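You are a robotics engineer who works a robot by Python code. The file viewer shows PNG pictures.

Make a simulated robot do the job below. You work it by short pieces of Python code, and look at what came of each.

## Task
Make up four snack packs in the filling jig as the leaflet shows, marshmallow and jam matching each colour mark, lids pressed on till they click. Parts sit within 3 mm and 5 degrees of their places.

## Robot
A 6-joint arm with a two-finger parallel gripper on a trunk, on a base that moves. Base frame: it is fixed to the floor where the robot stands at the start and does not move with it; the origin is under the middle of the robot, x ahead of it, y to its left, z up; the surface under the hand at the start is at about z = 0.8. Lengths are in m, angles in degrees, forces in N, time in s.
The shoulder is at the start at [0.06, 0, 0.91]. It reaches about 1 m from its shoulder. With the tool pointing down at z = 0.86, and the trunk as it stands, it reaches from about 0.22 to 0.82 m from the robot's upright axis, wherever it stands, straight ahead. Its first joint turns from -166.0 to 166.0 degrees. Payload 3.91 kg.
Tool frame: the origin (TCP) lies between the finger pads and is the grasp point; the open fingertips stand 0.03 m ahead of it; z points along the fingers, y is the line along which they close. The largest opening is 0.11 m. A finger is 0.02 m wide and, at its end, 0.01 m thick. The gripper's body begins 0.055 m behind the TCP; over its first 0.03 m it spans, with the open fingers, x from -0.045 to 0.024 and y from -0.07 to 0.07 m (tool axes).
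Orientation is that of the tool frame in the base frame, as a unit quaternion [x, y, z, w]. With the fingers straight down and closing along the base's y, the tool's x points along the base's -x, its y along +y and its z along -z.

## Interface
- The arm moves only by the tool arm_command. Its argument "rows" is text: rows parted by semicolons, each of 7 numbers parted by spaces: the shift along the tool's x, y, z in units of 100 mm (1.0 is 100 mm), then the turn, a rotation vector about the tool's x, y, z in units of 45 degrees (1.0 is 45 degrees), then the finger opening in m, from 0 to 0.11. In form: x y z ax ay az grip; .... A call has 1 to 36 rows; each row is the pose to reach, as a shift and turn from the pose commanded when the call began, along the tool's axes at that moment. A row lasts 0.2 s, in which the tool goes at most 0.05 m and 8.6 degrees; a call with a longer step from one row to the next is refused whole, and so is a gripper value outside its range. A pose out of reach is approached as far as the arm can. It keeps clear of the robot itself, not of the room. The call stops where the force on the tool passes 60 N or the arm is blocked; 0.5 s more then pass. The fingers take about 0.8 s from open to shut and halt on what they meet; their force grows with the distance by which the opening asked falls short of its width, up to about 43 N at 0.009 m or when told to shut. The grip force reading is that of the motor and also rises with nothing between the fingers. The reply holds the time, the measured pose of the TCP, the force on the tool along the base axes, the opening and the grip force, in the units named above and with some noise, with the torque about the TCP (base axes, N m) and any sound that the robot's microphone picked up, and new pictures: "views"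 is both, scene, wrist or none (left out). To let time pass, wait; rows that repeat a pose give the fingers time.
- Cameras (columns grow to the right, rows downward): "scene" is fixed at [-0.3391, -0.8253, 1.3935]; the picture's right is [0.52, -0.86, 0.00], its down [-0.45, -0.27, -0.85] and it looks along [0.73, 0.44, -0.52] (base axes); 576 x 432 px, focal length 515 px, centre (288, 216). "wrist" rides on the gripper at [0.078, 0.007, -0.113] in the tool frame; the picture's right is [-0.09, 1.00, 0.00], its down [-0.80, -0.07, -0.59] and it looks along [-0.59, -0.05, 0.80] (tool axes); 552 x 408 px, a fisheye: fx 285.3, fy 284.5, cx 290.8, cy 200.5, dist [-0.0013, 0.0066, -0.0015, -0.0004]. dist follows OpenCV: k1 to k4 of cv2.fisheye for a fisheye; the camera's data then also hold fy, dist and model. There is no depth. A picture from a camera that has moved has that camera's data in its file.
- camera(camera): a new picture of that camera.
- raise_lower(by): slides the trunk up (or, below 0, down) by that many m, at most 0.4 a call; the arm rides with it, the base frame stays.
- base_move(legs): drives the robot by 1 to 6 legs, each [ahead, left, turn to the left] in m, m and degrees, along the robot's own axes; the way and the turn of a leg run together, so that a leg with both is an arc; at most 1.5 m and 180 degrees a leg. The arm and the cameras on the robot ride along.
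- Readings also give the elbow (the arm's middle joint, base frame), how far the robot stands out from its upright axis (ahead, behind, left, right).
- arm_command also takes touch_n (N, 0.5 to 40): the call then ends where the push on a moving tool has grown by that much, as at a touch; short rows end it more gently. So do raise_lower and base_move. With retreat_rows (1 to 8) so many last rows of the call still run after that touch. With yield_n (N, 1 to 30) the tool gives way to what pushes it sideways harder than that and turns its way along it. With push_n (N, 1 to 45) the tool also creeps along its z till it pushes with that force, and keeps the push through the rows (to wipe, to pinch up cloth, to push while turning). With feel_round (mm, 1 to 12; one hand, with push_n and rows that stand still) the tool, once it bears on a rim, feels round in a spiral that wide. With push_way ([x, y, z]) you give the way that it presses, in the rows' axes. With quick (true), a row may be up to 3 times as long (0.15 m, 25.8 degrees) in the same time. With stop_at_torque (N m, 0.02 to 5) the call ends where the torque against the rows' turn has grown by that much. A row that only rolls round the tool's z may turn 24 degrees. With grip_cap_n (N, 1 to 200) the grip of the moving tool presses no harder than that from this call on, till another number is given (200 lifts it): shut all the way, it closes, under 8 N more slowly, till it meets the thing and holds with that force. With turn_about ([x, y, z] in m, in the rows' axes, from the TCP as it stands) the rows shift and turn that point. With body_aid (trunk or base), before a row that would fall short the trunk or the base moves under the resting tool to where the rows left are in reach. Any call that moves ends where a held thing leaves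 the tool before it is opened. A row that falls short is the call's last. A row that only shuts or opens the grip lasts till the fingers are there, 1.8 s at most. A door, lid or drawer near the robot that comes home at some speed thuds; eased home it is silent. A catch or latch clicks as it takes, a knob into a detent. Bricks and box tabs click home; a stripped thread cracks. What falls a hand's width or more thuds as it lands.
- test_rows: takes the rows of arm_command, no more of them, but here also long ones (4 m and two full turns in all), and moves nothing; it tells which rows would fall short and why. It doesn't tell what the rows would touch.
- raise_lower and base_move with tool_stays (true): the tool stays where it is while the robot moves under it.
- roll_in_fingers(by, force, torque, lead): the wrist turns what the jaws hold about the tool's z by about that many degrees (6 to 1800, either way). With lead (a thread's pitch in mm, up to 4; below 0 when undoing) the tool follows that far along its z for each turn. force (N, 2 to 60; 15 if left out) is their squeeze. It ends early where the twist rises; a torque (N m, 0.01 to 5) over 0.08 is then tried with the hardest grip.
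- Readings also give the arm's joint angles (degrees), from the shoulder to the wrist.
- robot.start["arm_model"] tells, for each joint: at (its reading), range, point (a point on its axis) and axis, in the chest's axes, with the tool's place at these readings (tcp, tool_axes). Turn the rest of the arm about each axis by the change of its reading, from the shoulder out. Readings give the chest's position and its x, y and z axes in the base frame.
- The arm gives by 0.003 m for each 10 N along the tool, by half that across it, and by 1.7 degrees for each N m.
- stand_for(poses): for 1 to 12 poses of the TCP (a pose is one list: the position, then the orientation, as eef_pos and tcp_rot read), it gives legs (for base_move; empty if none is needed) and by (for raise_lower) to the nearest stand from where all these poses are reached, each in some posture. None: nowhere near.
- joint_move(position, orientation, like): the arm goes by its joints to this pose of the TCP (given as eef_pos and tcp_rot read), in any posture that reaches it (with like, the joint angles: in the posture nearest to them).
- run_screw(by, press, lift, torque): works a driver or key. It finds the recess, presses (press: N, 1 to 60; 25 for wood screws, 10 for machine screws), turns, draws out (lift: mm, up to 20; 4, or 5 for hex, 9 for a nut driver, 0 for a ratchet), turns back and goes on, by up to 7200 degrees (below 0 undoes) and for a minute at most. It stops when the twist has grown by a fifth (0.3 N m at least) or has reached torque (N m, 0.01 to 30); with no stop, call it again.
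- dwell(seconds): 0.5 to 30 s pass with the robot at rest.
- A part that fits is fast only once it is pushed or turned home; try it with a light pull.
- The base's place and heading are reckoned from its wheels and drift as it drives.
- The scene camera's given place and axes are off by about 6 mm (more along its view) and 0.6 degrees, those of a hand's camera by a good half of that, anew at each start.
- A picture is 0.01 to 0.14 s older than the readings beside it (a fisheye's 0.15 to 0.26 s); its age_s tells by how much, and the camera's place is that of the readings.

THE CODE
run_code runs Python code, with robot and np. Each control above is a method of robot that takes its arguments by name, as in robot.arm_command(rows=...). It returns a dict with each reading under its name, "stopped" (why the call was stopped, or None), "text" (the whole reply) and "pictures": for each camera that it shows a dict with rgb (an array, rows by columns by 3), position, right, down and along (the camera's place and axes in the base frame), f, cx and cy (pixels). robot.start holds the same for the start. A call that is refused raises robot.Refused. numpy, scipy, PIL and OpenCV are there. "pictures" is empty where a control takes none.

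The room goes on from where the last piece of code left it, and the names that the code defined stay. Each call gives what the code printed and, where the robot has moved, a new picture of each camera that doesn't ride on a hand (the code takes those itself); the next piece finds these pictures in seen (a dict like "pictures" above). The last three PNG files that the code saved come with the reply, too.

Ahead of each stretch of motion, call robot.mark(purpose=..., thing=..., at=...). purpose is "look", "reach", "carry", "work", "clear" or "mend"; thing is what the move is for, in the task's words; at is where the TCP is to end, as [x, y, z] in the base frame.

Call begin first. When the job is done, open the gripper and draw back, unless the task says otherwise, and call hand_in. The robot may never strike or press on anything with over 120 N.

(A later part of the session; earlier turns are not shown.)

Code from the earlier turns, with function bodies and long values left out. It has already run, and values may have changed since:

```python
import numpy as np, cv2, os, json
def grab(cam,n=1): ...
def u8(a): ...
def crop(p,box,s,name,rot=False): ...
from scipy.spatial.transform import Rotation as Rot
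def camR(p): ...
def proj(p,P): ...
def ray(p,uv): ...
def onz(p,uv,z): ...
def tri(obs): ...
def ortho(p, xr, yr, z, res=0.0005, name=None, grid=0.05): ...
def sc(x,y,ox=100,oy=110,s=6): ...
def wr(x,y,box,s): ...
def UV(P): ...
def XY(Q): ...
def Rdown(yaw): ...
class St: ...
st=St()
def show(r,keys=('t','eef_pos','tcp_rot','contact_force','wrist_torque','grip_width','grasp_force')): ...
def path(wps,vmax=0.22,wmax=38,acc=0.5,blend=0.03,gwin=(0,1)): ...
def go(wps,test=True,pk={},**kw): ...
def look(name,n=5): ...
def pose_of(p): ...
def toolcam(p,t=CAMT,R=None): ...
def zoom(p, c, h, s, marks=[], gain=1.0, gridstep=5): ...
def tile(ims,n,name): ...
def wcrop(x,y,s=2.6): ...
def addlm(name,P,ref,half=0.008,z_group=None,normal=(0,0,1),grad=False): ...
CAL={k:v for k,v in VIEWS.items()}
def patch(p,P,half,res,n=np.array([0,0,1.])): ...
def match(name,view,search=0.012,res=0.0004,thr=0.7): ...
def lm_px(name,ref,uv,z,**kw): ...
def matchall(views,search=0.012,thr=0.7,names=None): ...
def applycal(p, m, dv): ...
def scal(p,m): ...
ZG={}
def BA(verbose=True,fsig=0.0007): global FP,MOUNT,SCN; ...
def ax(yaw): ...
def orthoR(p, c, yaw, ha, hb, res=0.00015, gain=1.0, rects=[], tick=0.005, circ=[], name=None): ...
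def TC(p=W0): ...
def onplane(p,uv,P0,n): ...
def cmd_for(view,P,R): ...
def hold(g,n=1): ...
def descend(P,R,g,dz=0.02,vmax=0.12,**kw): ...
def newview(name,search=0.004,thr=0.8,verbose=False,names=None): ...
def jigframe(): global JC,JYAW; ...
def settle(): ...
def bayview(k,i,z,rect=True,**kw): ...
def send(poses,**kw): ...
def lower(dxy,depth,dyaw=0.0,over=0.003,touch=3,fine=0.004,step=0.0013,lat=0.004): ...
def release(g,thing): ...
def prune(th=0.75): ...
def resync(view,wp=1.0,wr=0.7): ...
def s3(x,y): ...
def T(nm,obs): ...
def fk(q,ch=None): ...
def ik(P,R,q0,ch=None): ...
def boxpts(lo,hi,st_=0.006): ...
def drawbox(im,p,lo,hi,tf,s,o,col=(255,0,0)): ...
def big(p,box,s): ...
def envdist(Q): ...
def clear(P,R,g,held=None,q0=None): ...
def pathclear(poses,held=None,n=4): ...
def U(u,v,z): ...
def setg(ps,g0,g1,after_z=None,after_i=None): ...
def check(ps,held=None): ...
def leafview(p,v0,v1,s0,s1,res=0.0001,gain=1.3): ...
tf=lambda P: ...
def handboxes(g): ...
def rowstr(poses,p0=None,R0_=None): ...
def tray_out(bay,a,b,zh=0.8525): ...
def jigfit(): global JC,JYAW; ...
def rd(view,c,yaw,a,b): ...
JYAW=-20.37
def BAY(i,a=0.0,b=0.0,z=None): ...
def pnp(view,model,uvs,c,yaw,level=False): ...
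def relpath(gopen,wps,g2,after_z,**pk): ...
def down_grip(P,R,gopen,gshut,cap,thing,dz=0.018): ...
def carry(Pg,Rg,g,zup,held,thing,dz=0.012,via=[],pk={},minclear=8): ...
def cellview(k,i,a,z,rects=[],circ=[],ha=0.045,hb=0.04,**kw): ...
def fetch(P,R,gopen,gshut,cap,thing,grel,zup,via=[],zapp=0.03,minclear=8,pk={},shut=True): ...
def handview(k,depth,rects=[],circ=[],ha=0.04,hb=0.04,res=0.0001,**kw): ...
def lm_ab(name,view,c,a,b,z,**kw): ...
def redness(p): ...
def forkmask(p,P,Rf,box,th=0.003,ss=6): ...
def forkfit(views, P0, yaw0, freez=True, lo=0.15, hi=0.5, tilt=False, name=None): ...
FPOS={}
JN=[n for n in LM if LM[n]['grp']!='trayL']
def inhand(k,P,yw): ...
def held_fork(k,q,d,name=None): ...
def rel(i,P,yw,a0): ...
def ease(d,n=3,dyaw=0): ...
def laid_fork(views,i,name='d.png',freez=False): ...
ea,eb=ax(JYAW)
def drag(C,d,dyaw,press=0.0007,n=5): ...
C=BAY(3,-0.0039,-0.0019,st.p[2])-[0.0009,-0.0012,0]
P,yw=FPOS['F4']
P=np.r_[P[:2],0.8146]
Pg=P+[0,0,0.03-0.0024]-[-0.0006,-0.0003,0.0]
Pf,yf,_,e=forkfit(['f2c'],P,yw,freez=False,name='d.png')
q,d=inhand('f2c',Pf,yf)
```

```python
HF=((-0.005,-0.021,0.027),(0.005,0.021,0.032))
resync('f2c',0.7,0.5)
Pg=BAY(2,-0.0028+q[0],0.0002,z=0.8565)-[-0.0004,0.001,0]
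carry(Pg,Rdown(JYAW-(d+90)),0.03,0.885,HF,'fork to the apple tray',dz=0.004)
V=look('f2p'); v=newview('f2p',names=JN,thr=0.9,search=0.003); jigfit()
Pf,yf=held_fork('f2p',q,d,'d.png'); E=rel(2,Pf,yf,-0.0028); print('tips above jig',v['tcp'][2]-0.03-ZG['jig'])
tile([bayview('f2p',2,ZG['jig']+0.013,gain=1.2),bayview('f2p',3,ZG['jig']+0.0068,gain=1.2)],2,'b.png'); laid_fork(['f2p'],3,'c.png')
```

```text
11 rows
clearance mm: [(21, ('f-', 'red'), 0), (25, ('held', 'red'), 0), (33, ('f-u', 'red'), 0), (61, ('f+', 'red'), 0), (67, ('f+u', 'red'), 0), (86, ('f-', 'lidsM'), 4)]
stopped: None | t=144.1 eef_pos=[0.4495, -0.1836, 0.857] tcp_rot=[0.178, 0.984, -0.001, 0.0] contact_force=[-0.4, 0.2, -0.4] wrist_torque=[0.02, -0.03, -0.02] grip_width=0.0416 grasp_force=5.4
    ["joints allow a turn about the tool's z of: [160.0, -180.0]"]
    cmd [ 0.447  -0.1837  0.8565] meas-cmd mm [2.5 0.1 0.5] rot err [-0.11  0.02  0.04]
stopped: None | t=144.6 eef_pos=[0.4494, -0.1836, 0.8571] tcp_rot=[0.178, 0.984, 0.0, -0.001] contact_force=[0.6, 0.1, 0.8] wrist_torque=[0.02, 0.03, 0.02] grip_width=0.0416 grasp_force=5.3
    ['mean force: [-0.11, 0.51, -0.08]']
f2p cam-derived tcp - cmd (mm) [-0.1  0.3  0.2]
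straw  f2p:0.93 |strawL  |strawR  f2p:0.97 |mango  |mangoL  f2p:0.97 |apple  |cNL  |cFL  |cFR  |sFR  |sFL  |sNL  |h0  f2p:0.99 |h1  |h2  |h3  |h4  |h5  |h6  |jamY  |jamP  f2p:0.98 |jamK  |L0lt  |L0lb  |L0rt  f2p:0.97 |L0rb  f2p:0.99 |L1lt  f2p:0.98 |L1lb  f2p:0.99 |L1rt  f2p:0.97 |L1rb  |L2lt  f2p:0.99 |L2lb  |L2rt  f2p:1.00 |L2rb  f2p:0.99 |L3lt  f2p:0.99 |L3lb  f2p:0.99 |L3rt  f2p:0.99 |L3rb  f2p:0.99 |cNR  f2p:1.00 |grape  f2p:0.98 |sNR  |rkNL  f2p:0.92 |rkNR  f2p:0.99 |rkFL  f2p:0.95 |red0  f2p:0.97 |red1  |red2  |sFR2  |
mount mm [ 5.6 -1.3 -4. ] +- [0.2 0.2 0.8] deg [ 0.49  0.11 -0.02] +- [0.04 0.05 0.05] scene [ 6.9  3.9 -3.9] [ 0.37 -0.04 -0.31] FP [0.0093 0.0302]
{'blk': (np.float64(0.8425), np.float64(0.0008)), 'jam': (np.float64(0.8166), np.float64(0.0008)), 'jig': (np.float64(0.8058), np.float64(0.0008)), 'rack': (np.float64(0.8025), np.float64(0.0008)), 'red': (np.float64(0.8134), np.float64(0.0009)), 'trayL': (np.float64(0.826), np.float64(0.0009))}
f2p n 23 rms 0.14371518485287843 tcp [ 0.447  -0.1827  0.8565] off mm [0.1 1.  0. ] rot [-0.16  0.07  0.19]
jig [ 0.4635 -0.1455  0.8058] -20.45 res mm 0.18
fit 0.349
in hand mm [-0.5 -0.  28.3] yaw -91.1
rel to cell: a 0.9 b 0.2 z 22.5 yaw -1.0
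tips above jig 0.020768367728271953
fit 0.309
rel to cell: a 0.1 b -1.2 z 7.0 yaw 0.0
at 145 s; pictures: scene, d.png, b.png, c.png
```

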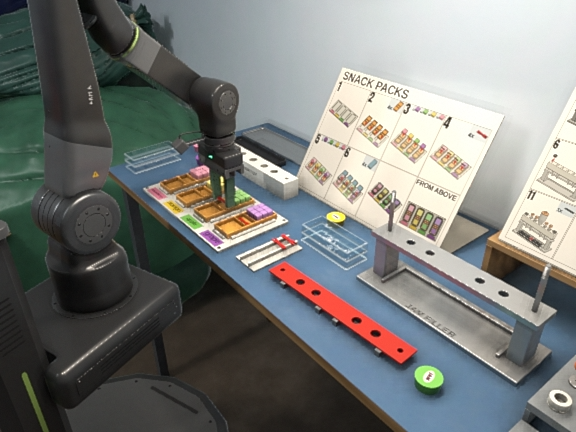

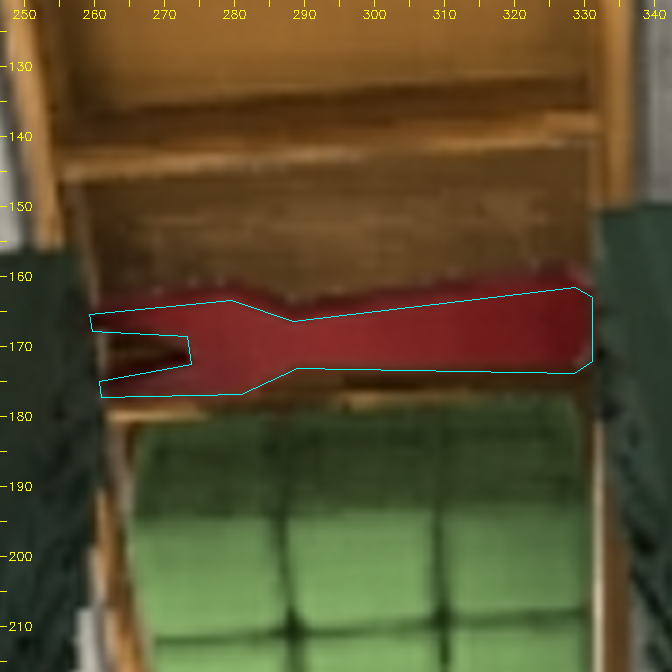

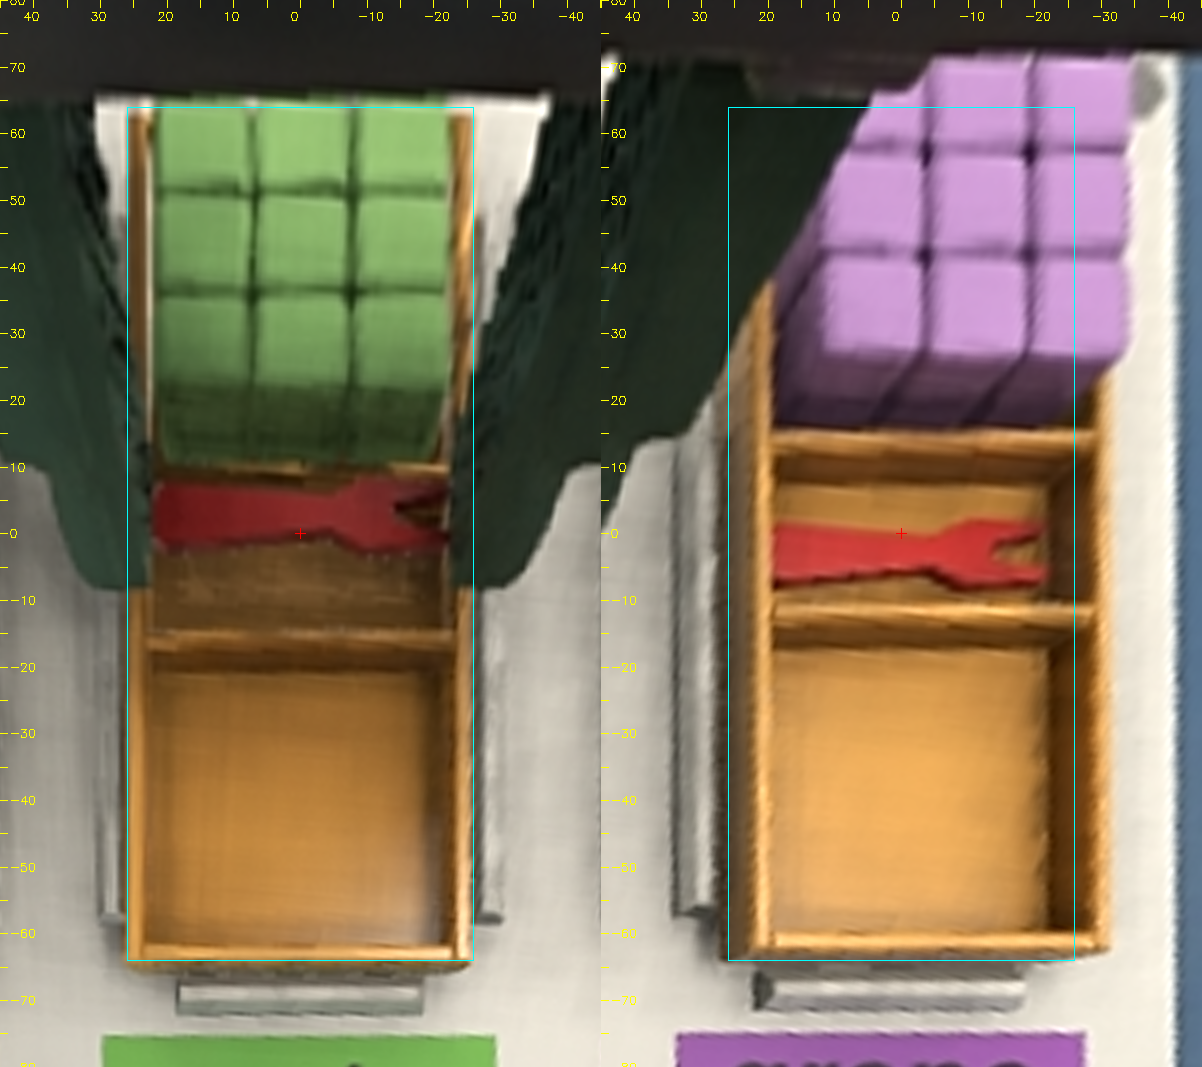

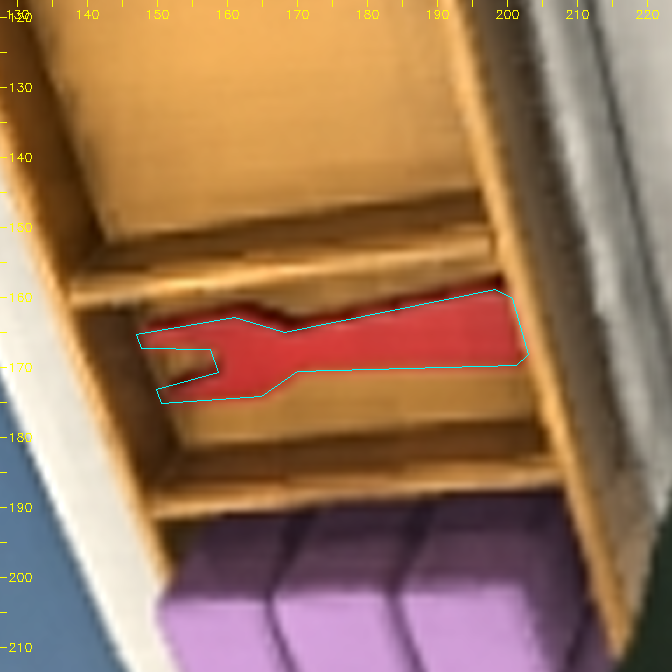

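```python
ea,eb=ax(JYAW)
r=send(ease(-0.0008*ea-[0,0,0.004],n=4),touch_n=4,grip_cap_n=1.5)
robot.mark(purpose='clear',thing='fork in the apple tray',at=st.p.tolist())
r=send(hold(0.046)); settle()
V=look('f2e'); v=newview('f2e',names=JN,thr=0.9,search=0.003); print('tips above jig',v['tcp'][2]-0.03-ZG['jig'])
laid_fork(['f2e'],2)
tile([bayview('f2e',2,ZG['jig']+0.013,gain=1.3),bayview('f2e',2,ZG['jig']+0.007,gain=1.3)],2,'b.png')
```

```text
stopped: None | t=145.9 eef_pos=[0.447, -0.1833, 0.8533] tcp_rot=[0.178, 0.984, 0.0, -0.001] contact_force=[0.4, 1.0, -0.8] wrist_torque=[-0.02, 0.05, 0.0] grip_width=0.0415 grasp_force=4.4
    ["joints allow a turn about the tool's z of: [160.0, -180.0]"]
    cmd [ 0.4462 -0.1834  0.8525] meas-cmd mm [0.8 0.1 0.8] rot err [0.02 0.11 0.04]
stopped: None | t=147.4 eef_pos=[0.4484, -0.1832, 0.8528] tcp_rot=[0.177, 0.984, 0.003, 0.001] contact_force=[-0.6, -0.4, -0.1] wrist_torque=[0.01, -0.02, 0.01] grip_width=0.044 grasp_force=0.1
    ['mean force: [-0.18, 0.2, 0.28]', "joints allow a turn about the tool's z of: [160.0, -180.0]"]
    cmd [ 0.4462 -0.1834  0.8525] meas-cmd mm [2.2 0.2 0.3] rot err [ 0.32 -0.17  0.15]
stopped: None | t=147.9 eef_pos=[0.4484, -0.183, 0.8528] tcp_rot=[0.177, 0.984, 0.003, 0.001] contact_force=[0.0, 0.1, 0.2] wrist_torque=[-0.01, -0.04, -0.02] grip_width=0.044 grasp_force=0.1
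    ['mean force: [-0.17, 0.38, 0.03]']
f2e cam-derived tcp - cmd (mm) [-0.9 -2.  -0.3]
straw  f2e:0.93 |strawL  |strawR  f2e:0.97 |mango  |mangoL  f2e:0.97 |apple  |cNL  |cFL  |cFR  |sFR  |sFL  |sNL  |h0  f2e:0.99 |h1  |h2  |h3  |h4  |h5  |h6  |jamY  |jamP  |jamK  |L0lt  |L0lb  |L0rt  f2e:0.97 |L0rb  f2e:0.99 |L1lt  f2e:0.97 |L1lb  f2e:0.99 |L1rt  f2e:0.96 |L1rb  |L2lt  f2e:0.99 |L2lb  |L2rt  f2e:0.99 |L2rb  f2e:0.99 |L3lt  f2e:0.99 |L3lb  f2e:0.99 |L3rt  f2e:0.99 |L3rb  f2e:0.99 |cNR  f2e:0.99 |grape  f2e:0.98 |sNR  |rkNL  f2e:0.92 |rkNR  f2e:0.99 |rkFL  f2e:0.96 |red0  |red1  |red2  |sFR2  |
mount mm [ 5.6 -1.3 -4. ] +- [0.2 0.2 0.8] deg [ 0.49  0.11 -0.02] +- [0.04 0.05 0.05] scene [ 6.9  3.8 -3.9] [ 0.38 -0.04 -0.31] FP [0.0093 0.0302]
{'blk': (np.float64(0.8425), np.float64(0.0008)), 'jam': (np.float64(0.8166), np.float64(0.0008)), 'jig': (np.float64(0.8058), np.float64(0.0008)), 'rack': (np.float64(0.8025), np.float64(0.0008)), 'red': (np.float64(0.8134), np.float64(0.0009)), 'trayL': (np.float64(0.826), np.float64(0.0009))}
f2e n 21 rms 0.1343464971934778 tcp [ 0.4459 -0.1841  0.8525] off mm [-0.3 -0.6 -0. ] rot [ 0.22 -0.17  0.17]
tips above jig 0.016722004684482705
fit 0.372
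rel to cell: a 0.3 b -1.0 z 7.0 yaw 0.7
at 148 s; pictures: scene, d.png, b.png
```

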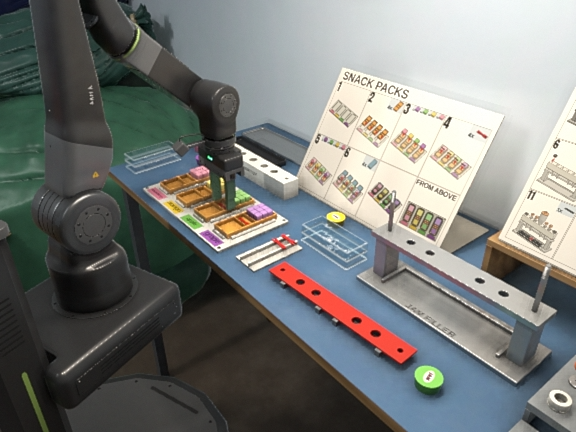

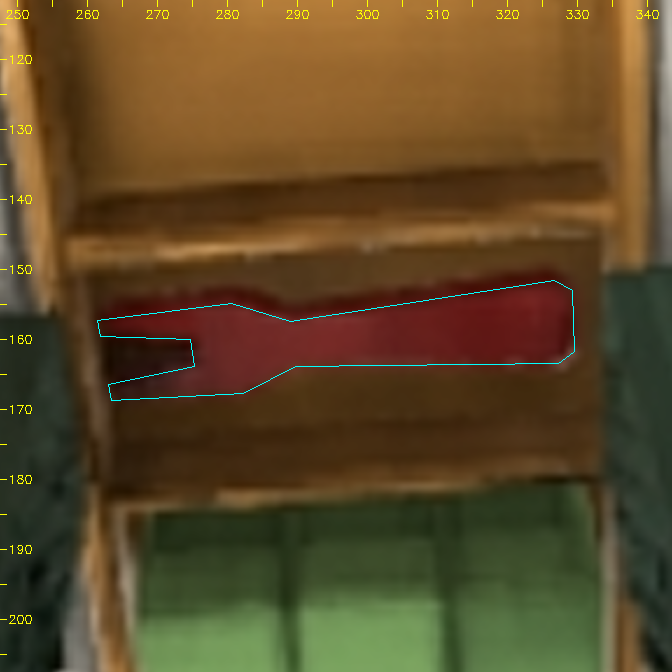

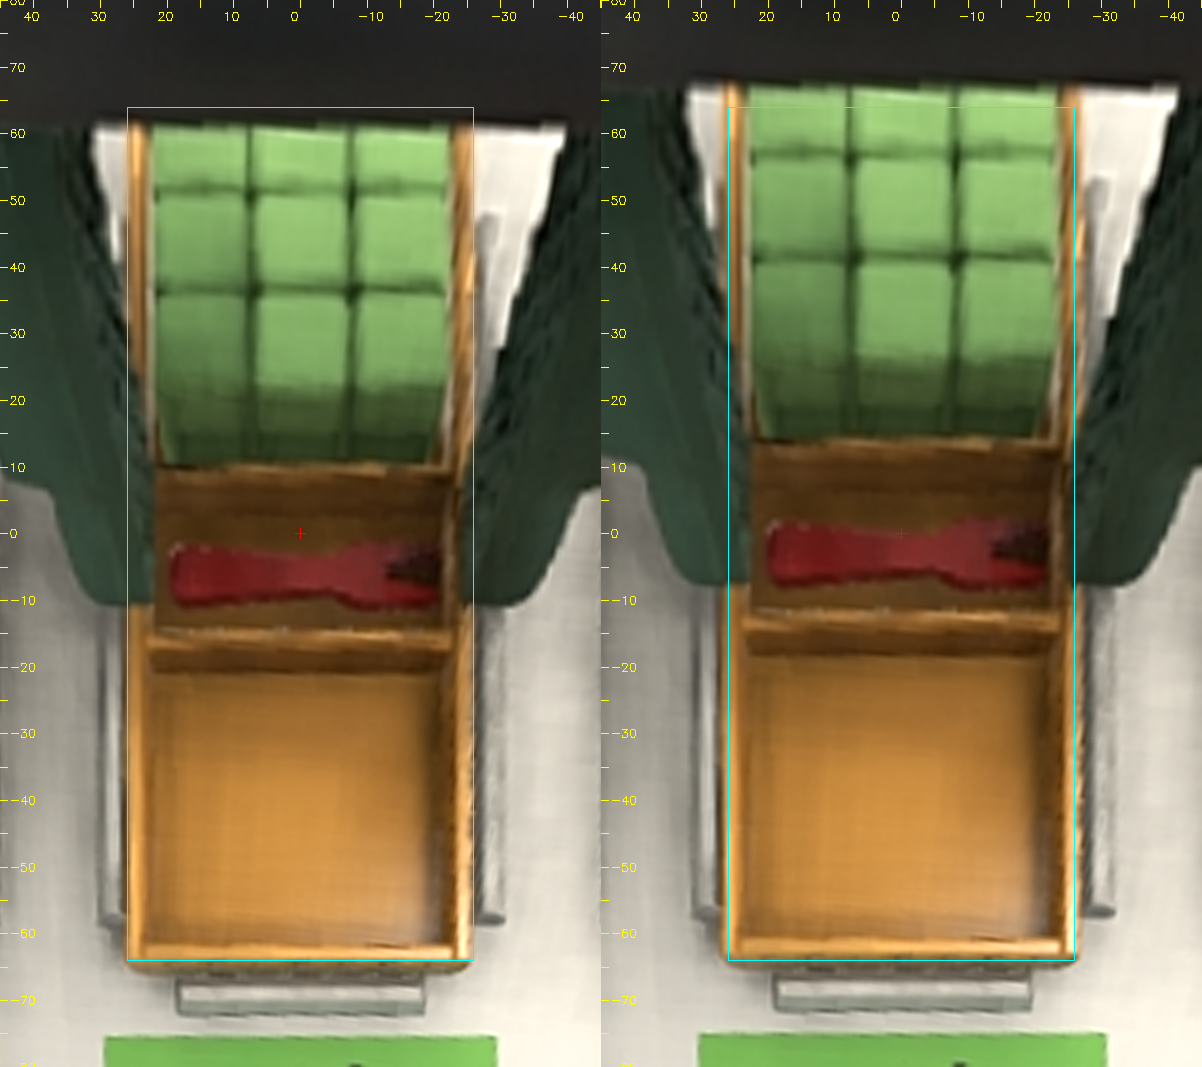

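```python
for k in ('F1','F2'):
    P,yw,_,e=forkfit(['f1h','m4p','m4e','w0'],FPOS[k][0],FPOS[k][1]); FPOS[k]=(P,yw); print(k,UV(P),yw-JYAW)
resync('f2e',0.6,0.5)
P,yw=FPOS['F1']; P=np.r_[P[:2],0.8147]
Pg=P+[0,0,0.03-0.0024]-[0.0,0.0,0.0004]
r=fetch(Pg,Rdown(yw+90),0.054,0.03,5,'fork',0.054,0.882,zapp=0.025)
V=look('f3c'); v=newview('f3c',names=JN,thr=0.9,search=0.003)
Pf,yf,_,e=forkfit(['f3c'],P,yw,freez=False,name='d.png'); print(e); q,d=inhand('f3c',Pf,yf)
```

```text
F1 [ 0.5106 -0.2139  0.8146] -89.91014653895928
F2 [ 0.4874 -0.2126  0.8144] 85.62623630519641
12 rows
clearance mm: [(9, ('f-', 'lidsM'), 9), (9, ('f-u', 'lidsM'), 11), (12, ('f+', 'lidsM'), 9), (12, ('f+u', 'lidsM'), 11), (26, ('f-', 'red'), 10), (34, ('f-u', 'red'), 11)]
stopped: None | t=152.8 eef_pos=[0.4068, -0.3772, 0.8409] tcp_rot=[0.177, 0.984, 0.003, 0.0] contact_force=[0.6, -0.8, 0.0] wrist_torque=[-0.01, 0.04, 0.03] grip_width=0.0418 grasp_force=4.9
    ['mean force: [-0.07, -0.09, 0.03]', "joints allow a turn about the tool's z of: [190.0, -150.0]"]
    cmd [ 0.4054 -0.3771  0.8419] meas-cmd mm [ 1.4 -0.1 -1. ] rot err [ 0.34 -0.06 -0.03]
f3c cam-derived tcp - cmd (mm) [-0.8 -0.  -0.5]
straw  |strawL  |strawR  |mango  |mangoL  |apple  |cNL  |cFL  |cFR  f3c:0.90 |sFR  |sFL  |sNL  |h0  |h1  |h2  |h3  |h4  |h5  f3c:0.97 |h6  |jamY  |jamP  |jamK  |L0lt  |L0lb  |L0rt  |L0rb  |L1lt  |L1lb  |L1rt  |L1rb  |L2lt  |L2lb  |L2rt  f3c:0.99 |L2rb  |L3lt  f3c:0.99 |L3lb  |L3rt  |L3rb  |cNR  |grape  |sNR  |rkNL  |rkNR  |rkFL  |red0  f3c:1.00 |red1  f3c:0.94 |red2  f3c:0.96 |sFR2  |
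mount mm [ 5.6 -1.3 -4. ] +- [0.2 0.2 0.8] deg [ 0.5   0.1  -0.03] +- [0.04 0.05 0.05] scene [ 7.   3.6 -3.9] [ 0.38 -0.04 -0.3 ] FP [0.0093 0.0302]
{'blk': (np.float64(0.8426), np.float64(0.0008)), 'jam': (np.float64(0.8166), np.float64(0.0008)), 'jig': (np.float64(0.8058), np.float64(0.0008)), 'rack': (np.float64(0.8026), np.float64(0.0008)), 'red': (np.float64(0.8134), np.float64(0.0009)), 'trayL': (np.float64(0.826), np.float64(0.0009))}
f3c n 7 rms 0.18354015379403904 tcp [ 0.4041 -0.377   0.8409] off mm [-1.2  0.1 -1. ] rot [ 0.21 -0.03 -0.06]
0.12378378511848495
in hand mm [-0.8  0.  26.2] yaw -90.3
at 153 s; pictures: scene, d.png
```

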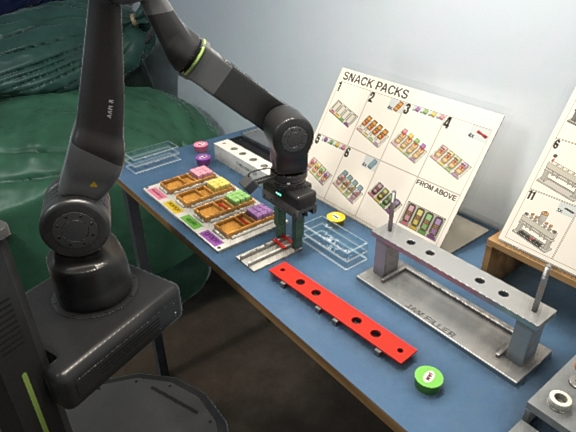

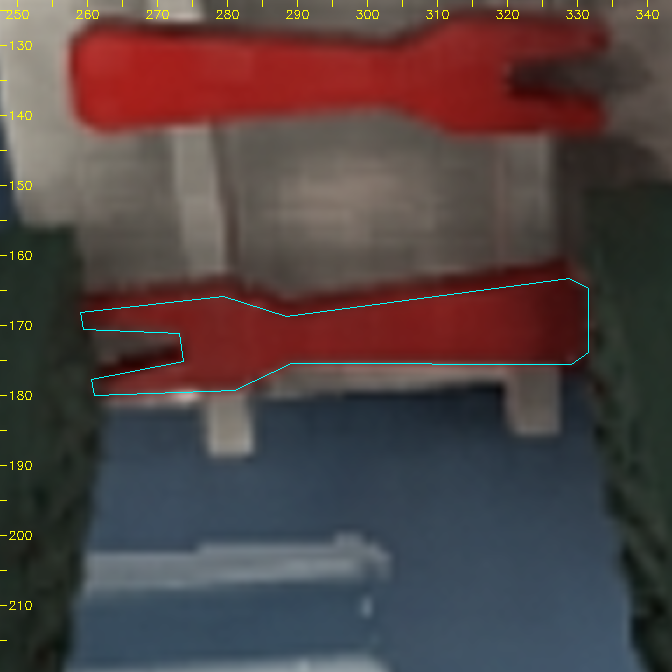

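```python
resync('f3c',0.6,0.5)
Pg=BAY(1,-0.0028+q[0],0.0003,z=0.8565)-[0.0,0.001,0.0005]
carry(Pg,Rdown(JYAW-(d+90)),0.03,0.885,HF,'fork to the mango tray',dz=0.004)
V=look('f3p'); v=newview('f3p',names=JN,thr=0.9,search=0.003); jigfit()
def pred_fork(k,q,d):
    v=CAL[k]; hy=np.degrees(np.arctan2(-v['Rt'][1,0],-v['Rt'][0,0])); return v['tcp']+v['Rt']@q,hy+d
held_fork('f3p',q,d,'d.png'); E=rel(1,*pred_fork('f3p',q,d),-0.0028); tip=v['tcp'][2]-0.03-ZG['jig']; print('tips above jig',tip)
tile([bayview('f3p',1,ZG['jig']+0.013,gain=1.2),bayview('f3p',2,ZG['jig']+0.0068,gain=1.2)],2,'b.png'); laid_fork(['f3p'],2,None)
```

```text
13 rows
clearance mm: [(10, ('f+', 'lidsM'), 0), (10, ('f+u', 'lidsM'), 0), (10, ('f-', 'lidsM'), 0), (10, ('f-u', 'lidsM'), 0), (15, ('held', 'lidsM'), 0), (30, ('f-', 'red'), 0)]
stopped: None | t=155.8 eef_pos=[0.4777, -0.1065, 0.8568] tcp_rot=[0.177, 0.984, 0.001, -0.002] contact_force=[-0.3, -0.6, 0.3] wrist_torque=[0.05, -0.06, -0.01] grip_width=0.0418 grasp_force=5.0
    ["joints allow a turn about the tool's z of: [140.0, -190.0]"]
    cmd [ 0.4745 -0.1066  0.856 ] meas-cmd mm [3.2 0.1 0.8] rot err [ 0.15  0.21 -0.23]
stopped: None | t=156.3 eef_pos=[0.4778, -0.1066, 0.857] tcp_rot=[0.177, 0.984, 0.001, -0.002] contact_force=[-0.1, -0.3, -0.3] wrist_torque=[0.01, -0.01, 0.01] grip_width=0.0418 grasp_force=5.3
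    ['mean force: [0.02, 0.37, 0.06]']
f3p cam-derived tcp - cmd (mm) [ 2.   0.4 -0. ]
straw  |strawL  |strawR  |mango  |mangoL  f3p:0.94 |apple  f3p:0.92 |cNL  f3p:0.95 |cFL  |cFR  |sFR  |sFL  |sNL  |h0  |h1  |h2  |h3  |h4  |h5  |h6  |jamY  f3p:0.93 |jamP  f3p:0.98 |jamK  f3p:0.98 |L0lt  f3p:0.97 |L0lb  f3p:0.98 |L0rt  f3p:0.97 |L0rb  |L1lt  f3p:0.98 |L1lb  |L1rt  f3p:0.99 |L1rb  f3p:0.98 |L2lt  f3p:0.99 |L2lb  f3p:0.97 |L2rt  f3p:0.99 |L2rb  f3p:0.99 |L3lt  f3p:0.99 |L3lb  f3p:0.99 |L3rt  f3p:0.99 |L3rb  f3p:0.99 |cNR  f3p:0.99 |grape  f3p:0.99 |sNR  |rkNL  f3p:0.90 |rkNR  |rkFL  f3p:0.96 |red0  |red1  |red2  |sFR2  |
mount mm [ 5.6 -1.3 -4. ] +- [0.2 0.2 0.8] deg [ 0.5   0.11 -0.03] +- [0.04 0.05 0.05] scene [ 7.   3.6 -4. ] [ 0.38 -0.05 -0.3 ] FP [0.0093 0.0302]
{'blk': (np.float64(0.8426), np.float64(0.0008)), 'jam': (np.float64(0.8166), np.float64(0.0008)), 'jig': (np.float64(0.8058), np.float64(0.0008)), 'rack': (np.float64(0.8025), np.float64(0.0008)), 'red': (np.float64(0.8134), np.float64(0.0009)), 'trayL': (np.float64(0.826), np.float64(0.0009))}
f3p n 24 rms 0.24006270006119976 tcp [ 0.4758 -0.1067  0.8561] off mm [ 1.3 -0.   0.1] rot [ 0.08  0.18 -0.21]
jig [ 0.4635 -0.1455  0.8058] -20.45 res mm 0.16
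fit 0.215
in hand mm [-0.9 -0.1 26.2] yaw -90.1
rel to cell: a 1.5 b -0.2 z 24.1 yaw -0.2
tips above jig 0.020388930637556868
fit 0.343
rel to cell: a 0.2 b -1.3 z 7.0 yaw 0.7
at 156 s; pictures: scene, d.png, b.png
```

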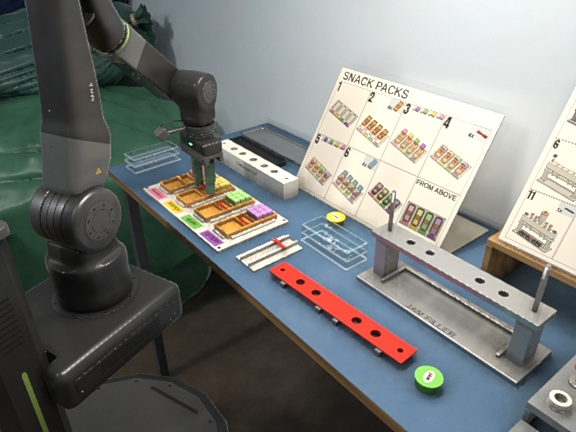

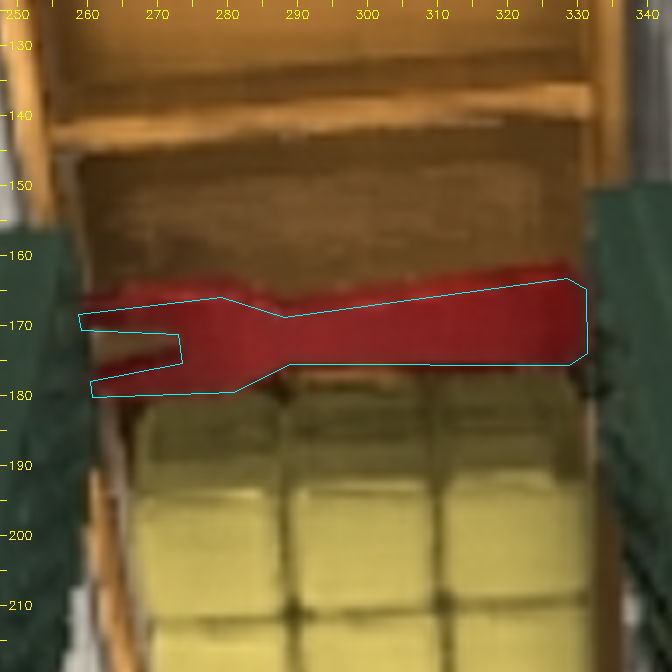

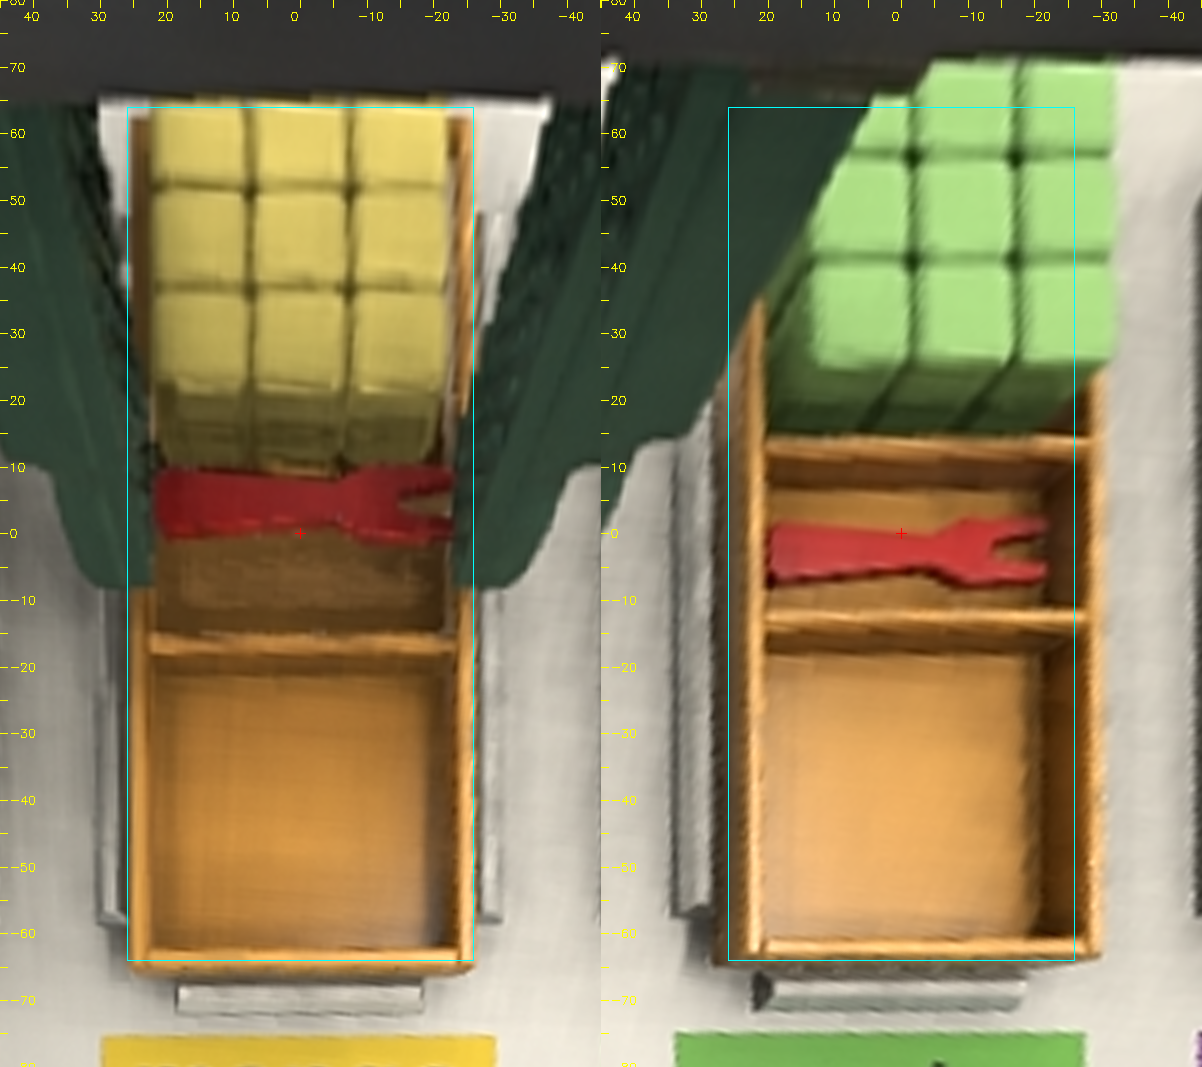

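```python
ea,eb=ax(JYAW)
robot.mark(purpose='carry',thing='fork',at=[float(x) for x in (st.p-0.0019*ea+0.0006*eb-np.array([0,0,0.0037]))])
r=send(ease(-0.0019*ea+0.0006*eb-np.array([0,0,0.0037]),n=4),touch_n=4,grip_cap_n=1.5)
print(r['text'] if isinstance(r,dict) else r)
robot.mark(purpose='clear',thing='fork',at=[float(x) for x in st.p])
r=send(hold(0.046)); settle()
look('f3e'); newview('f3e')
print(laid_fork(['f3e'],1))
```

```text
stopped: None | t=157.5 eef_pos=[0.4748, -0.1045, 0.852] tcp_rot=[0.177, 0.984, 0.0, -0.002] contact_force=[-1.1, 0.2, 0.7] wrist_torque=[-0.03, 0.0, 0.03] grip_width=0.0419 grasp_force=4.8
    ["joints allow a turn about the tool's z of: [140.0, -190.0]"]
    cmd [ 0.4729 -0.1054  0.8523] meas-cmd mm [ 1.9  0.9 -0.3] rot err [ 0.04  0.23 -0.23]
t: 157.5
eef_pos: [0.4748, -0.1045, 0.852]
tcp_rot: [0.177, 0.984, 0.0, -0.002]
contact_force: [-1.1, 0.2, 0.7]
wrist_torque: [-0.03, 0.0, 0.03]
grip_width: 0.0419
grasp_force: 4.8
joint angles: [-5.8, 16.9, 0.0, 115.1, 0.2, 48.1, 26.0]
elbow: [0.2333, -0.0604, 1.3351]
joints allow a turn about the tool's z of: [140.0, -190.0]
trunk travel left (down, up): [-0.325, 0.215]
robot x, y, heading: [0.1005, -0.0693, -0.2]
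stands out: [0.424, 0.28, 0.28, 0.28]
chest position: [0.0999, -0.0698, 0.9101]
chest axes: [[1.0, -0.002, -0.0004], [0.002, 1.0, 0.0], [0.0004, 0.0, 1.0]]
stopped: None | t=158.9 eef_pos=[0.4758, -0.1049, 0.8524] tcp_rot=[0.177, 0.984, 0.0, -0.003] contact_force=[-0.9, -0.4, 0.6] wrist_torque=[-0.02, -0.02, -0.02] grip_width=0.0527 grasp_force=0.0
    ['mean force: [-0.22, 0.08, 0.2]', "joints allow a turn about the tool's z of: [140.0, -190.0]"]
    cmd [ 0.4729 -0.1054  0.8523] meas-cmd mm [2.9 0.5 0.1] rot err [ 0.06  0.34 -0.23]
stopped: None | t=159.6 eef_pos=[0.4755, -0.1045, 0.8523] tcp_rot=[0.177, 0.984, 0.0, -0.003] contact_force=[-1.6, 0.1, -0.3] wrist_torque=[0.02, -0.01, -0.01] grip_width=0.0468 grasp_force=0.0
    ['mean force: [0.27, 0.0, -0.22]']
f3e cam-derived tcp - cmd (mm) [2.2 0.7 0.2]
straw  |strawL  |strawR  f3e:0.93 |mango  |mangoL  f3e:0.97 |apple  f3e:0.93 |cNL  f3e:0.95 |cFL  |cFR  |sFR  |sFL  |sNL  |h0  |h1  |h2  |h3  |h4  |h5  |h6  |jamY  f3e:0.93 |jamP  f3e:0.97 |jamK  f3e:0.97 |tNL  |tNR  |tFL  |tFR  |L0lt  f3e:0.97 |L0lb  f3e:0.97 |L0rt  f3e:0.97 |L0rb  |L1lt  f3e:0.98 |L1lb  |L1rt  f3e:0.99 |L1rb  f3e:0.98 |L2lt  f3e:0.99 |L2lb  f3e:0.98 |L2rt  f3e:1.00 |L2rb  f3e:1.00 |L3lt  f3e:0.99 |L3lb  f3e:0.99 |L3rt  f3e:0.99 |L3rb  f3e:0.99 |cNR  f3e:1.00 |grape  f3e:0.99 |sNR  f3e:0.81 |rkNL  f3e:0.90 |rkNR  |rkFL  f3e:0.95 |red0  |red1  |red2  |sFR2  |
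mount mm [ 5.6 -1.3 -4. ] +- [0.2 0.2 0.8] deg [ 0.49  0.11 -0.03] +- [0.04 0.05 0.05] scene [ 7.   3.6 -4. ] [ 0.38 -0.05 -0.3 ] FP [0.0093 0.0302]
{'blk': (np.float64(0.8425), np.float64(0.0008)), 'jam': (np.float64(0.8166), np.float64(0.0008)), 'jig': (np.float64(0.8057), np.float64(0.0008)), 'rack': (np.float64(0.8025), np.float64(0.0008)), 'red': (np.float64(0.8134), np.float64(0.0009)), 'trayL': (np.float64(0.826), np.float64(0.0009))}
f3e n 26 rms 0.23967097117399308 tcp [ 0.4744 -0.1056  0.8531] off mm [ 1.4 -0.2  0.8] rot [ 0.04  0.26 -0.19]
fit 0.212
rel to cell: a -1.2 b 0.3 z 7.0 yaw 0.0
(np.float64(-0.0012284502279116044), np.float64(0.000250449262541987), np.float64(0.0020604888601951643))
at 160 s; pictures: scene, d.png
```

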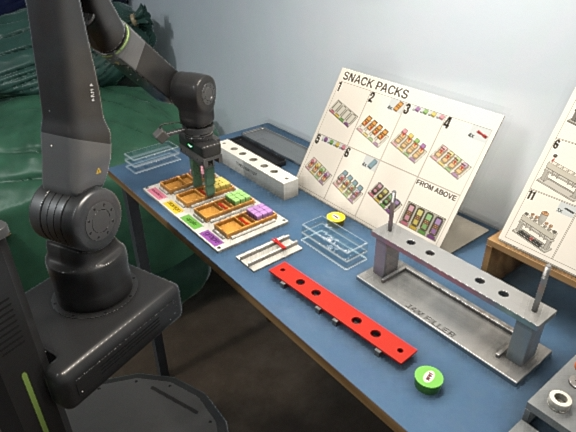

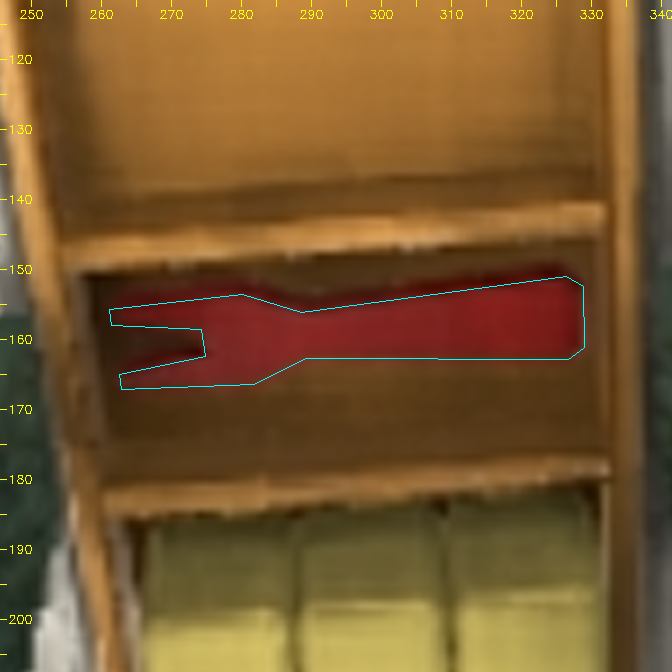

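```python
P0,y0=FPOS['F2']
for vs in (['f3c'],['f2c'],['f1h'],['f1c','f2c','f3c','f1h']):
    try:
        P,yw,_,e=forkfit(vs,P0,y0,freez=False,name='d.png'); print(vs,P,yw,e)
    except Exception as ex: print(vs,ex)
print(st.p,st.g,ax(JYAW))
```

```text
['f3c'] [ 0.3843 -0.3672  0.8144] 65.04440582784342 0.10485423005322299
['f2c'] [ 0.3849 -0.3687  0.8144] 68.50309272711277 0.7220444559602486
['f1h'] [ 0.3842 -0.3676  0.8144] 64.6967213025941 0.15177696824961656
['f1c', 'f2c', 'f3c', 'f1h'] [ 0.3843 -0.3673  0.8144] 64.71143217466577 0.35205451615256006
[ 0.4729 -0.1054  0.8523] 0.046 (array([ 0.937 , -0.3493,  0.    ]), array([0.3493, 0.937 , 0.    ]))
at 160 s; pictures: none, as the robot has not moved
```

```python
Pg=np.array([0.3843,-0.3673,0.8144+0.03-0.0024]); Rg=Rdown(64.9-90)
r=fetch(Pg,Rg,0.054,0.03,5,'fork',0.054,0.882,zapp=0.025)
look('f4c'); newview('f4c',names=JN,thr=0.9,search=0.003)
v=CAL['f4c']
Pf,yf,_,e=forkfit(['f4c'],np.array([0.3843,-0.3673,0.8144]),64.9,freez=False,name='d.png'); print(Pf,yf,e); q4,d4=inhand('f4c',Pf,yf)
```

```text
14 rows
clearance mm: [(7, ('f-', 'red'), 12), (23, ('f-u', 'red'), 13), (32, ('f+', 'lidsM'), 11), (32, ('f+u', 'lidsM'), 12), (35, ('f-', 'lidsM'), 10), (35, ('f-u', 'lidsM'), 12)]
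Traceback (most recent call last):
  File "code81", line 2, in <module>
    r=fetch(Pg,Rg,0.054,0.03,5,'fork',0.054,0.882,zapp=0.025)
  File "code53", line 8, in fetch
    ps=hold(grel)+setg(path(wps,**k),grel,gopen,after_z=st.p[2]+0.022); print(len(ps),'rows'); assert check(ps)>=minclear
                                                                                                      ^^^^^^^^^^^^^^^^^^^
AssertionError
at 160 s; pictures: scene
```

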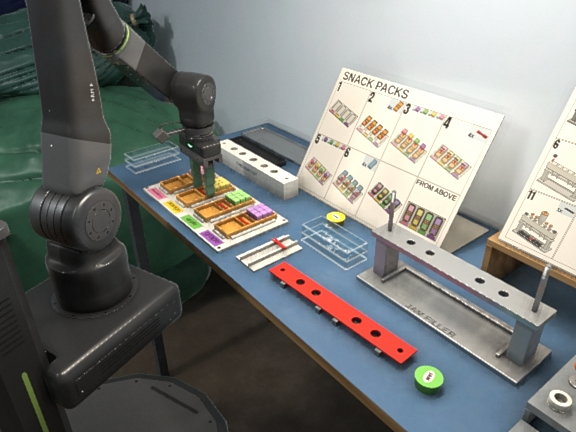

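```python
r=fetch(Pg,Rg,0.054,0.03,5,'fork',0.054,0.882,zapp=0.025,minclear=5)
look('f4c'); newview('f4c',names=JN,thr=0.9,search=0.003)
v=CAL['f4c']
Pf,yf,_,e=forkfit(['f4c'],np.array([0.3843,-0.3673,0.8144]),64.9,freez=False,name='d.png'); print(Pf,yf,e); q4,d4=inhand('f4c',Pf,yf)
```

```text
14 rows
clearance mm: [(7, ('f-', 'red'), 12), (23, ('f-u', 'red'), 13), (32, ('f+', 'lidsM'), 11), (32, ('f+u', 'lidsM'), 12), (35, ('f-', 'lidsM'), 10), (35, ('f-u', 'lidsM'), 12)]
stopped: None | t=165.7 eef_pos=[0.3861, -0.3674, 0.8424] tcp_rot=[0.219, 0.976, 0.001, 0.0] contact_force=[-0.5, -0.8, 0.0] wrist_torque=[0.01, -0.04, 0.01] grip_width=0.0413 grasp_force=13.3
    ['mean force: [-0.03, 0.06, 0.14]', "joints allow a turn about the tool's z of: [190.0, -150.0]"]
    cmd [ 0.3843 -0.3673  0.842 ] meas-cmd mm [ 1.8 -0.1  0.4] rot err [ 0.11 -0.02 -0.19]
f4c cam-derived tcp - cmd (mm) [ 0.7 -0.7  0.4]
straw  |strawL  |strawR  |mango  |mangoL  |apple  |cNL  |cFL  |cFR  |sFR  |sFL  |sNL  |h0  |h1  |h2  |h3  |h4  |h5  f4c:0.96 |h6  |jamY  |jamP  |jamK  |L0lt  |L0lb  |L0rt  |L0rb  |L1lt  |L1lb  |L1rt  |L1rb  |L2lt  |L2lb  |L2rt  f4c:0.99 |L2rb  |L3lt  f4c:0.99 |L3lb  |L3rt  f4c:0.99 |L3rb  |cNR  |grape  |sNR  |rkNL  f4c:0.98 |rkNR  f4c:0.99 |rkFL  |red0  f4c:1.00 |red1  f4c:0.96 |red2  f4c:0.97 |sFR2  |
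mount mm [ 5.6 -1.3 -4. ] +- [0.2 0.2 0.8] deg [ 0.49  0.11 -0.03] +- [0.04 0.05 0.05] scene [ 7.   3.5 -4. ] [ 0.38 -0.04 -0.3 ] FP [0.0093 0.0302]
{'blk': (np.float64(0.8425), np.float64(0.0008)), 'jam': (np.float64(0.8166), np.float64(0.0008)), 'jig': (np.float64(0.8057), np.float64(0.0008)), 'rack': (np.float64(0.8025), np.float64(0.0008)), 'red': (np.float64(0.8133), np.float64(0.0009)), 'trayL': (np.float64(0.826), np.float64(0.0009))}
f4c n 9 rms 0.10365812306757892 tcp [ 0.3846 -0.368   0.8427] off mm [ 0.3 -0.7  0.7] rot [-0.    0.05 -0.25]
[ 0.3851 -0.3679  0.8144] 64.49295331385903 0.12718137897911672
in hand mm [-0.5  0.3 28.3] yaw 89.8
at 166 s; pictures: scene, d.png
```

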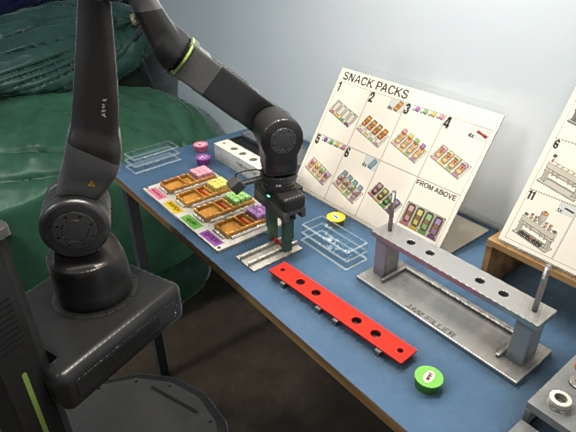

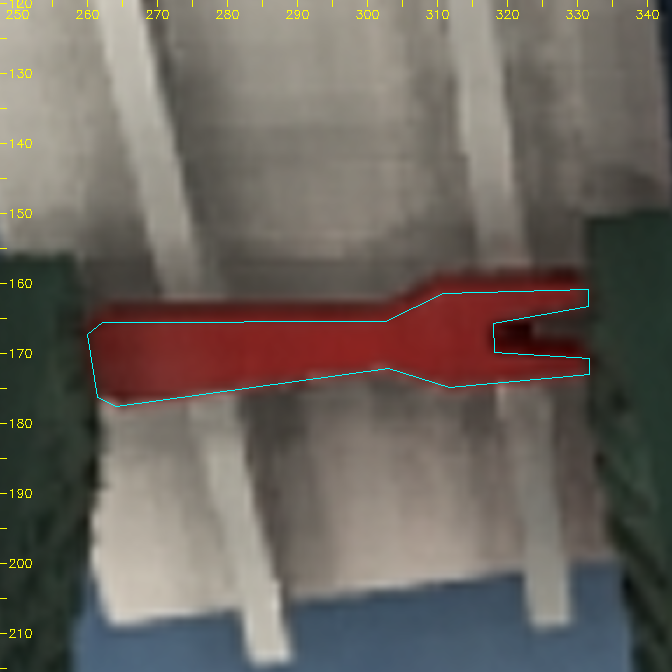

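```python
Rg=Rdown(JYAW+180.2); Pf_t=BAY(0,-0.0028,-0.0003)
Pg=Pf_t-Rg.apply(q4); Pg[2]=ZG['jig']+0.0204+0.03
Pg[:2]-=np.array([0.001,0.0])
mid=(st.p+Pg)/2; mid[2]=0.885
r=carry(Pg,Rg,0.03,0.882,HF,'fork',dz=0.004,via=[(mid,Rdown(JYAW+88),0.03)],minclear=5)
look('f4p'); newview('f4p',names=JN,thr=0.9,search=0.003)
Pf,yf=held_fork('f4p',q4,d4,name='d.png'); rel(0,Pf,yf,-0.0028)
v=CAL['f4p']; print('tips',(v['tcp'][2]-0.03-ZG['jig'])*1e3)
```

```text
28 rows
clearance mm: [(19, ('f-', 'red'), 0), (23, ('held', 'red'), 0), (30, ('f-', 'lidsM'), 4), (31, ('f+', 'lidsM'), 0), (31, ('f+u', 'lidsM'), 0), (32, ('f-u', 'red'), 0)]
stopped: None | t=171.9 eef_pos=[0.5042, -0.0304, 0.856] tcp_rot=[0.984, -0.177, -0.003, 0.001] contact_force=[0.8, 0.3, 0.3] wrist_torque=[0.0, -0.01, -0.01] grip_width=0.0417 grasp_force=5.5
    ["joints allow a turn about the tool's z of: [310.0, -30.0]"]
    cmd [ 0.5032 -0.0297  0.8561] meas-cmd mm [ 1.  -0.7 -0.1] rot err [-0.05  0.36 -0.15]
stopped: None | t=172.4 eef_pos=[0.5041, -0.0305, 0.8561] tcp_rot=[0.984, -0.177, -0.003, 0.001] contact_force=[-0.1, -0.5, -0.5] wrist_torque=[0.01, -0.03, 0.0] grip_width=0.0417 grasp_force=5.3
    ['mean force: [-0.36, 0.01, -0.08]']
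f4p cam-derived tcp - cmd (mm) [ 2.4 -0.3 -0.9]
straw  |strawL  |strawR  |mango  |mangoL  |apple  |cNL  |cFL  f4p:0.97 |cFR  |sFR  |sFL  |sNL  |h0  |h1  |h2  |h3  |h4  |h5  |h6  |jamY  |jamP  f4p:0.95 |jamK  |L0lt  f4p:0.90 |L0lb  |L0rt  |L0rb  |L1lt  |L1lb  |L1rt  |L1rb  |L2lt  f4p:0.98 |L2lb  |L2rt  |L2rb  f4p:0.98 |L3lt  f4p:0.98 |L3lb  f4p:0.98 |L3rt  |L3rb  |cNR  |grape  |sNR  |rkNL  |rkNR  |rkFL  |red0  |red1  |red2  |sFR2  |
mount mm [ 5.6 -1.3 -4.1] +- [0.2 0.2 0.8] deg [ 0.49  0.12 -0.03] +- [0.04 0.05 0.05] scene [ 7.1  3.4 -3.9] [ 0.38 -0.04 -0.29] FP [0.0093 0.0302]
{'blk': (np.float64(0.8426), np.float64(0.0008)), 'jam': (np.float64(0.8166), np.float64(0.0008)), 'jig': (np.float64(0.8058), np.float64(0.0008)), 'rack': (np.float64(0.8025), np.float64(0.0008)), 'red': (np.float64(0.8134), np.float64(0.0008)), 'trayL': (np.float64(0.826), np.float64(0.0009))}
f4p n 7 rms 0.1629344355521286 tcp [ 0.5055 -0.0301  0.8561] off mm [ 2.3 -0.4 -0. ] rot [ 0.09  0.31 -0.16]
fit 0.378
in hand mm [-0.4  0.2 28.3] yaw 89.6
rel to cell: a 1.2 b -0.1 z 22.0 yaw -0.4
tips 20.31653980723891
at 172 s; pictures: scene, d.png
```

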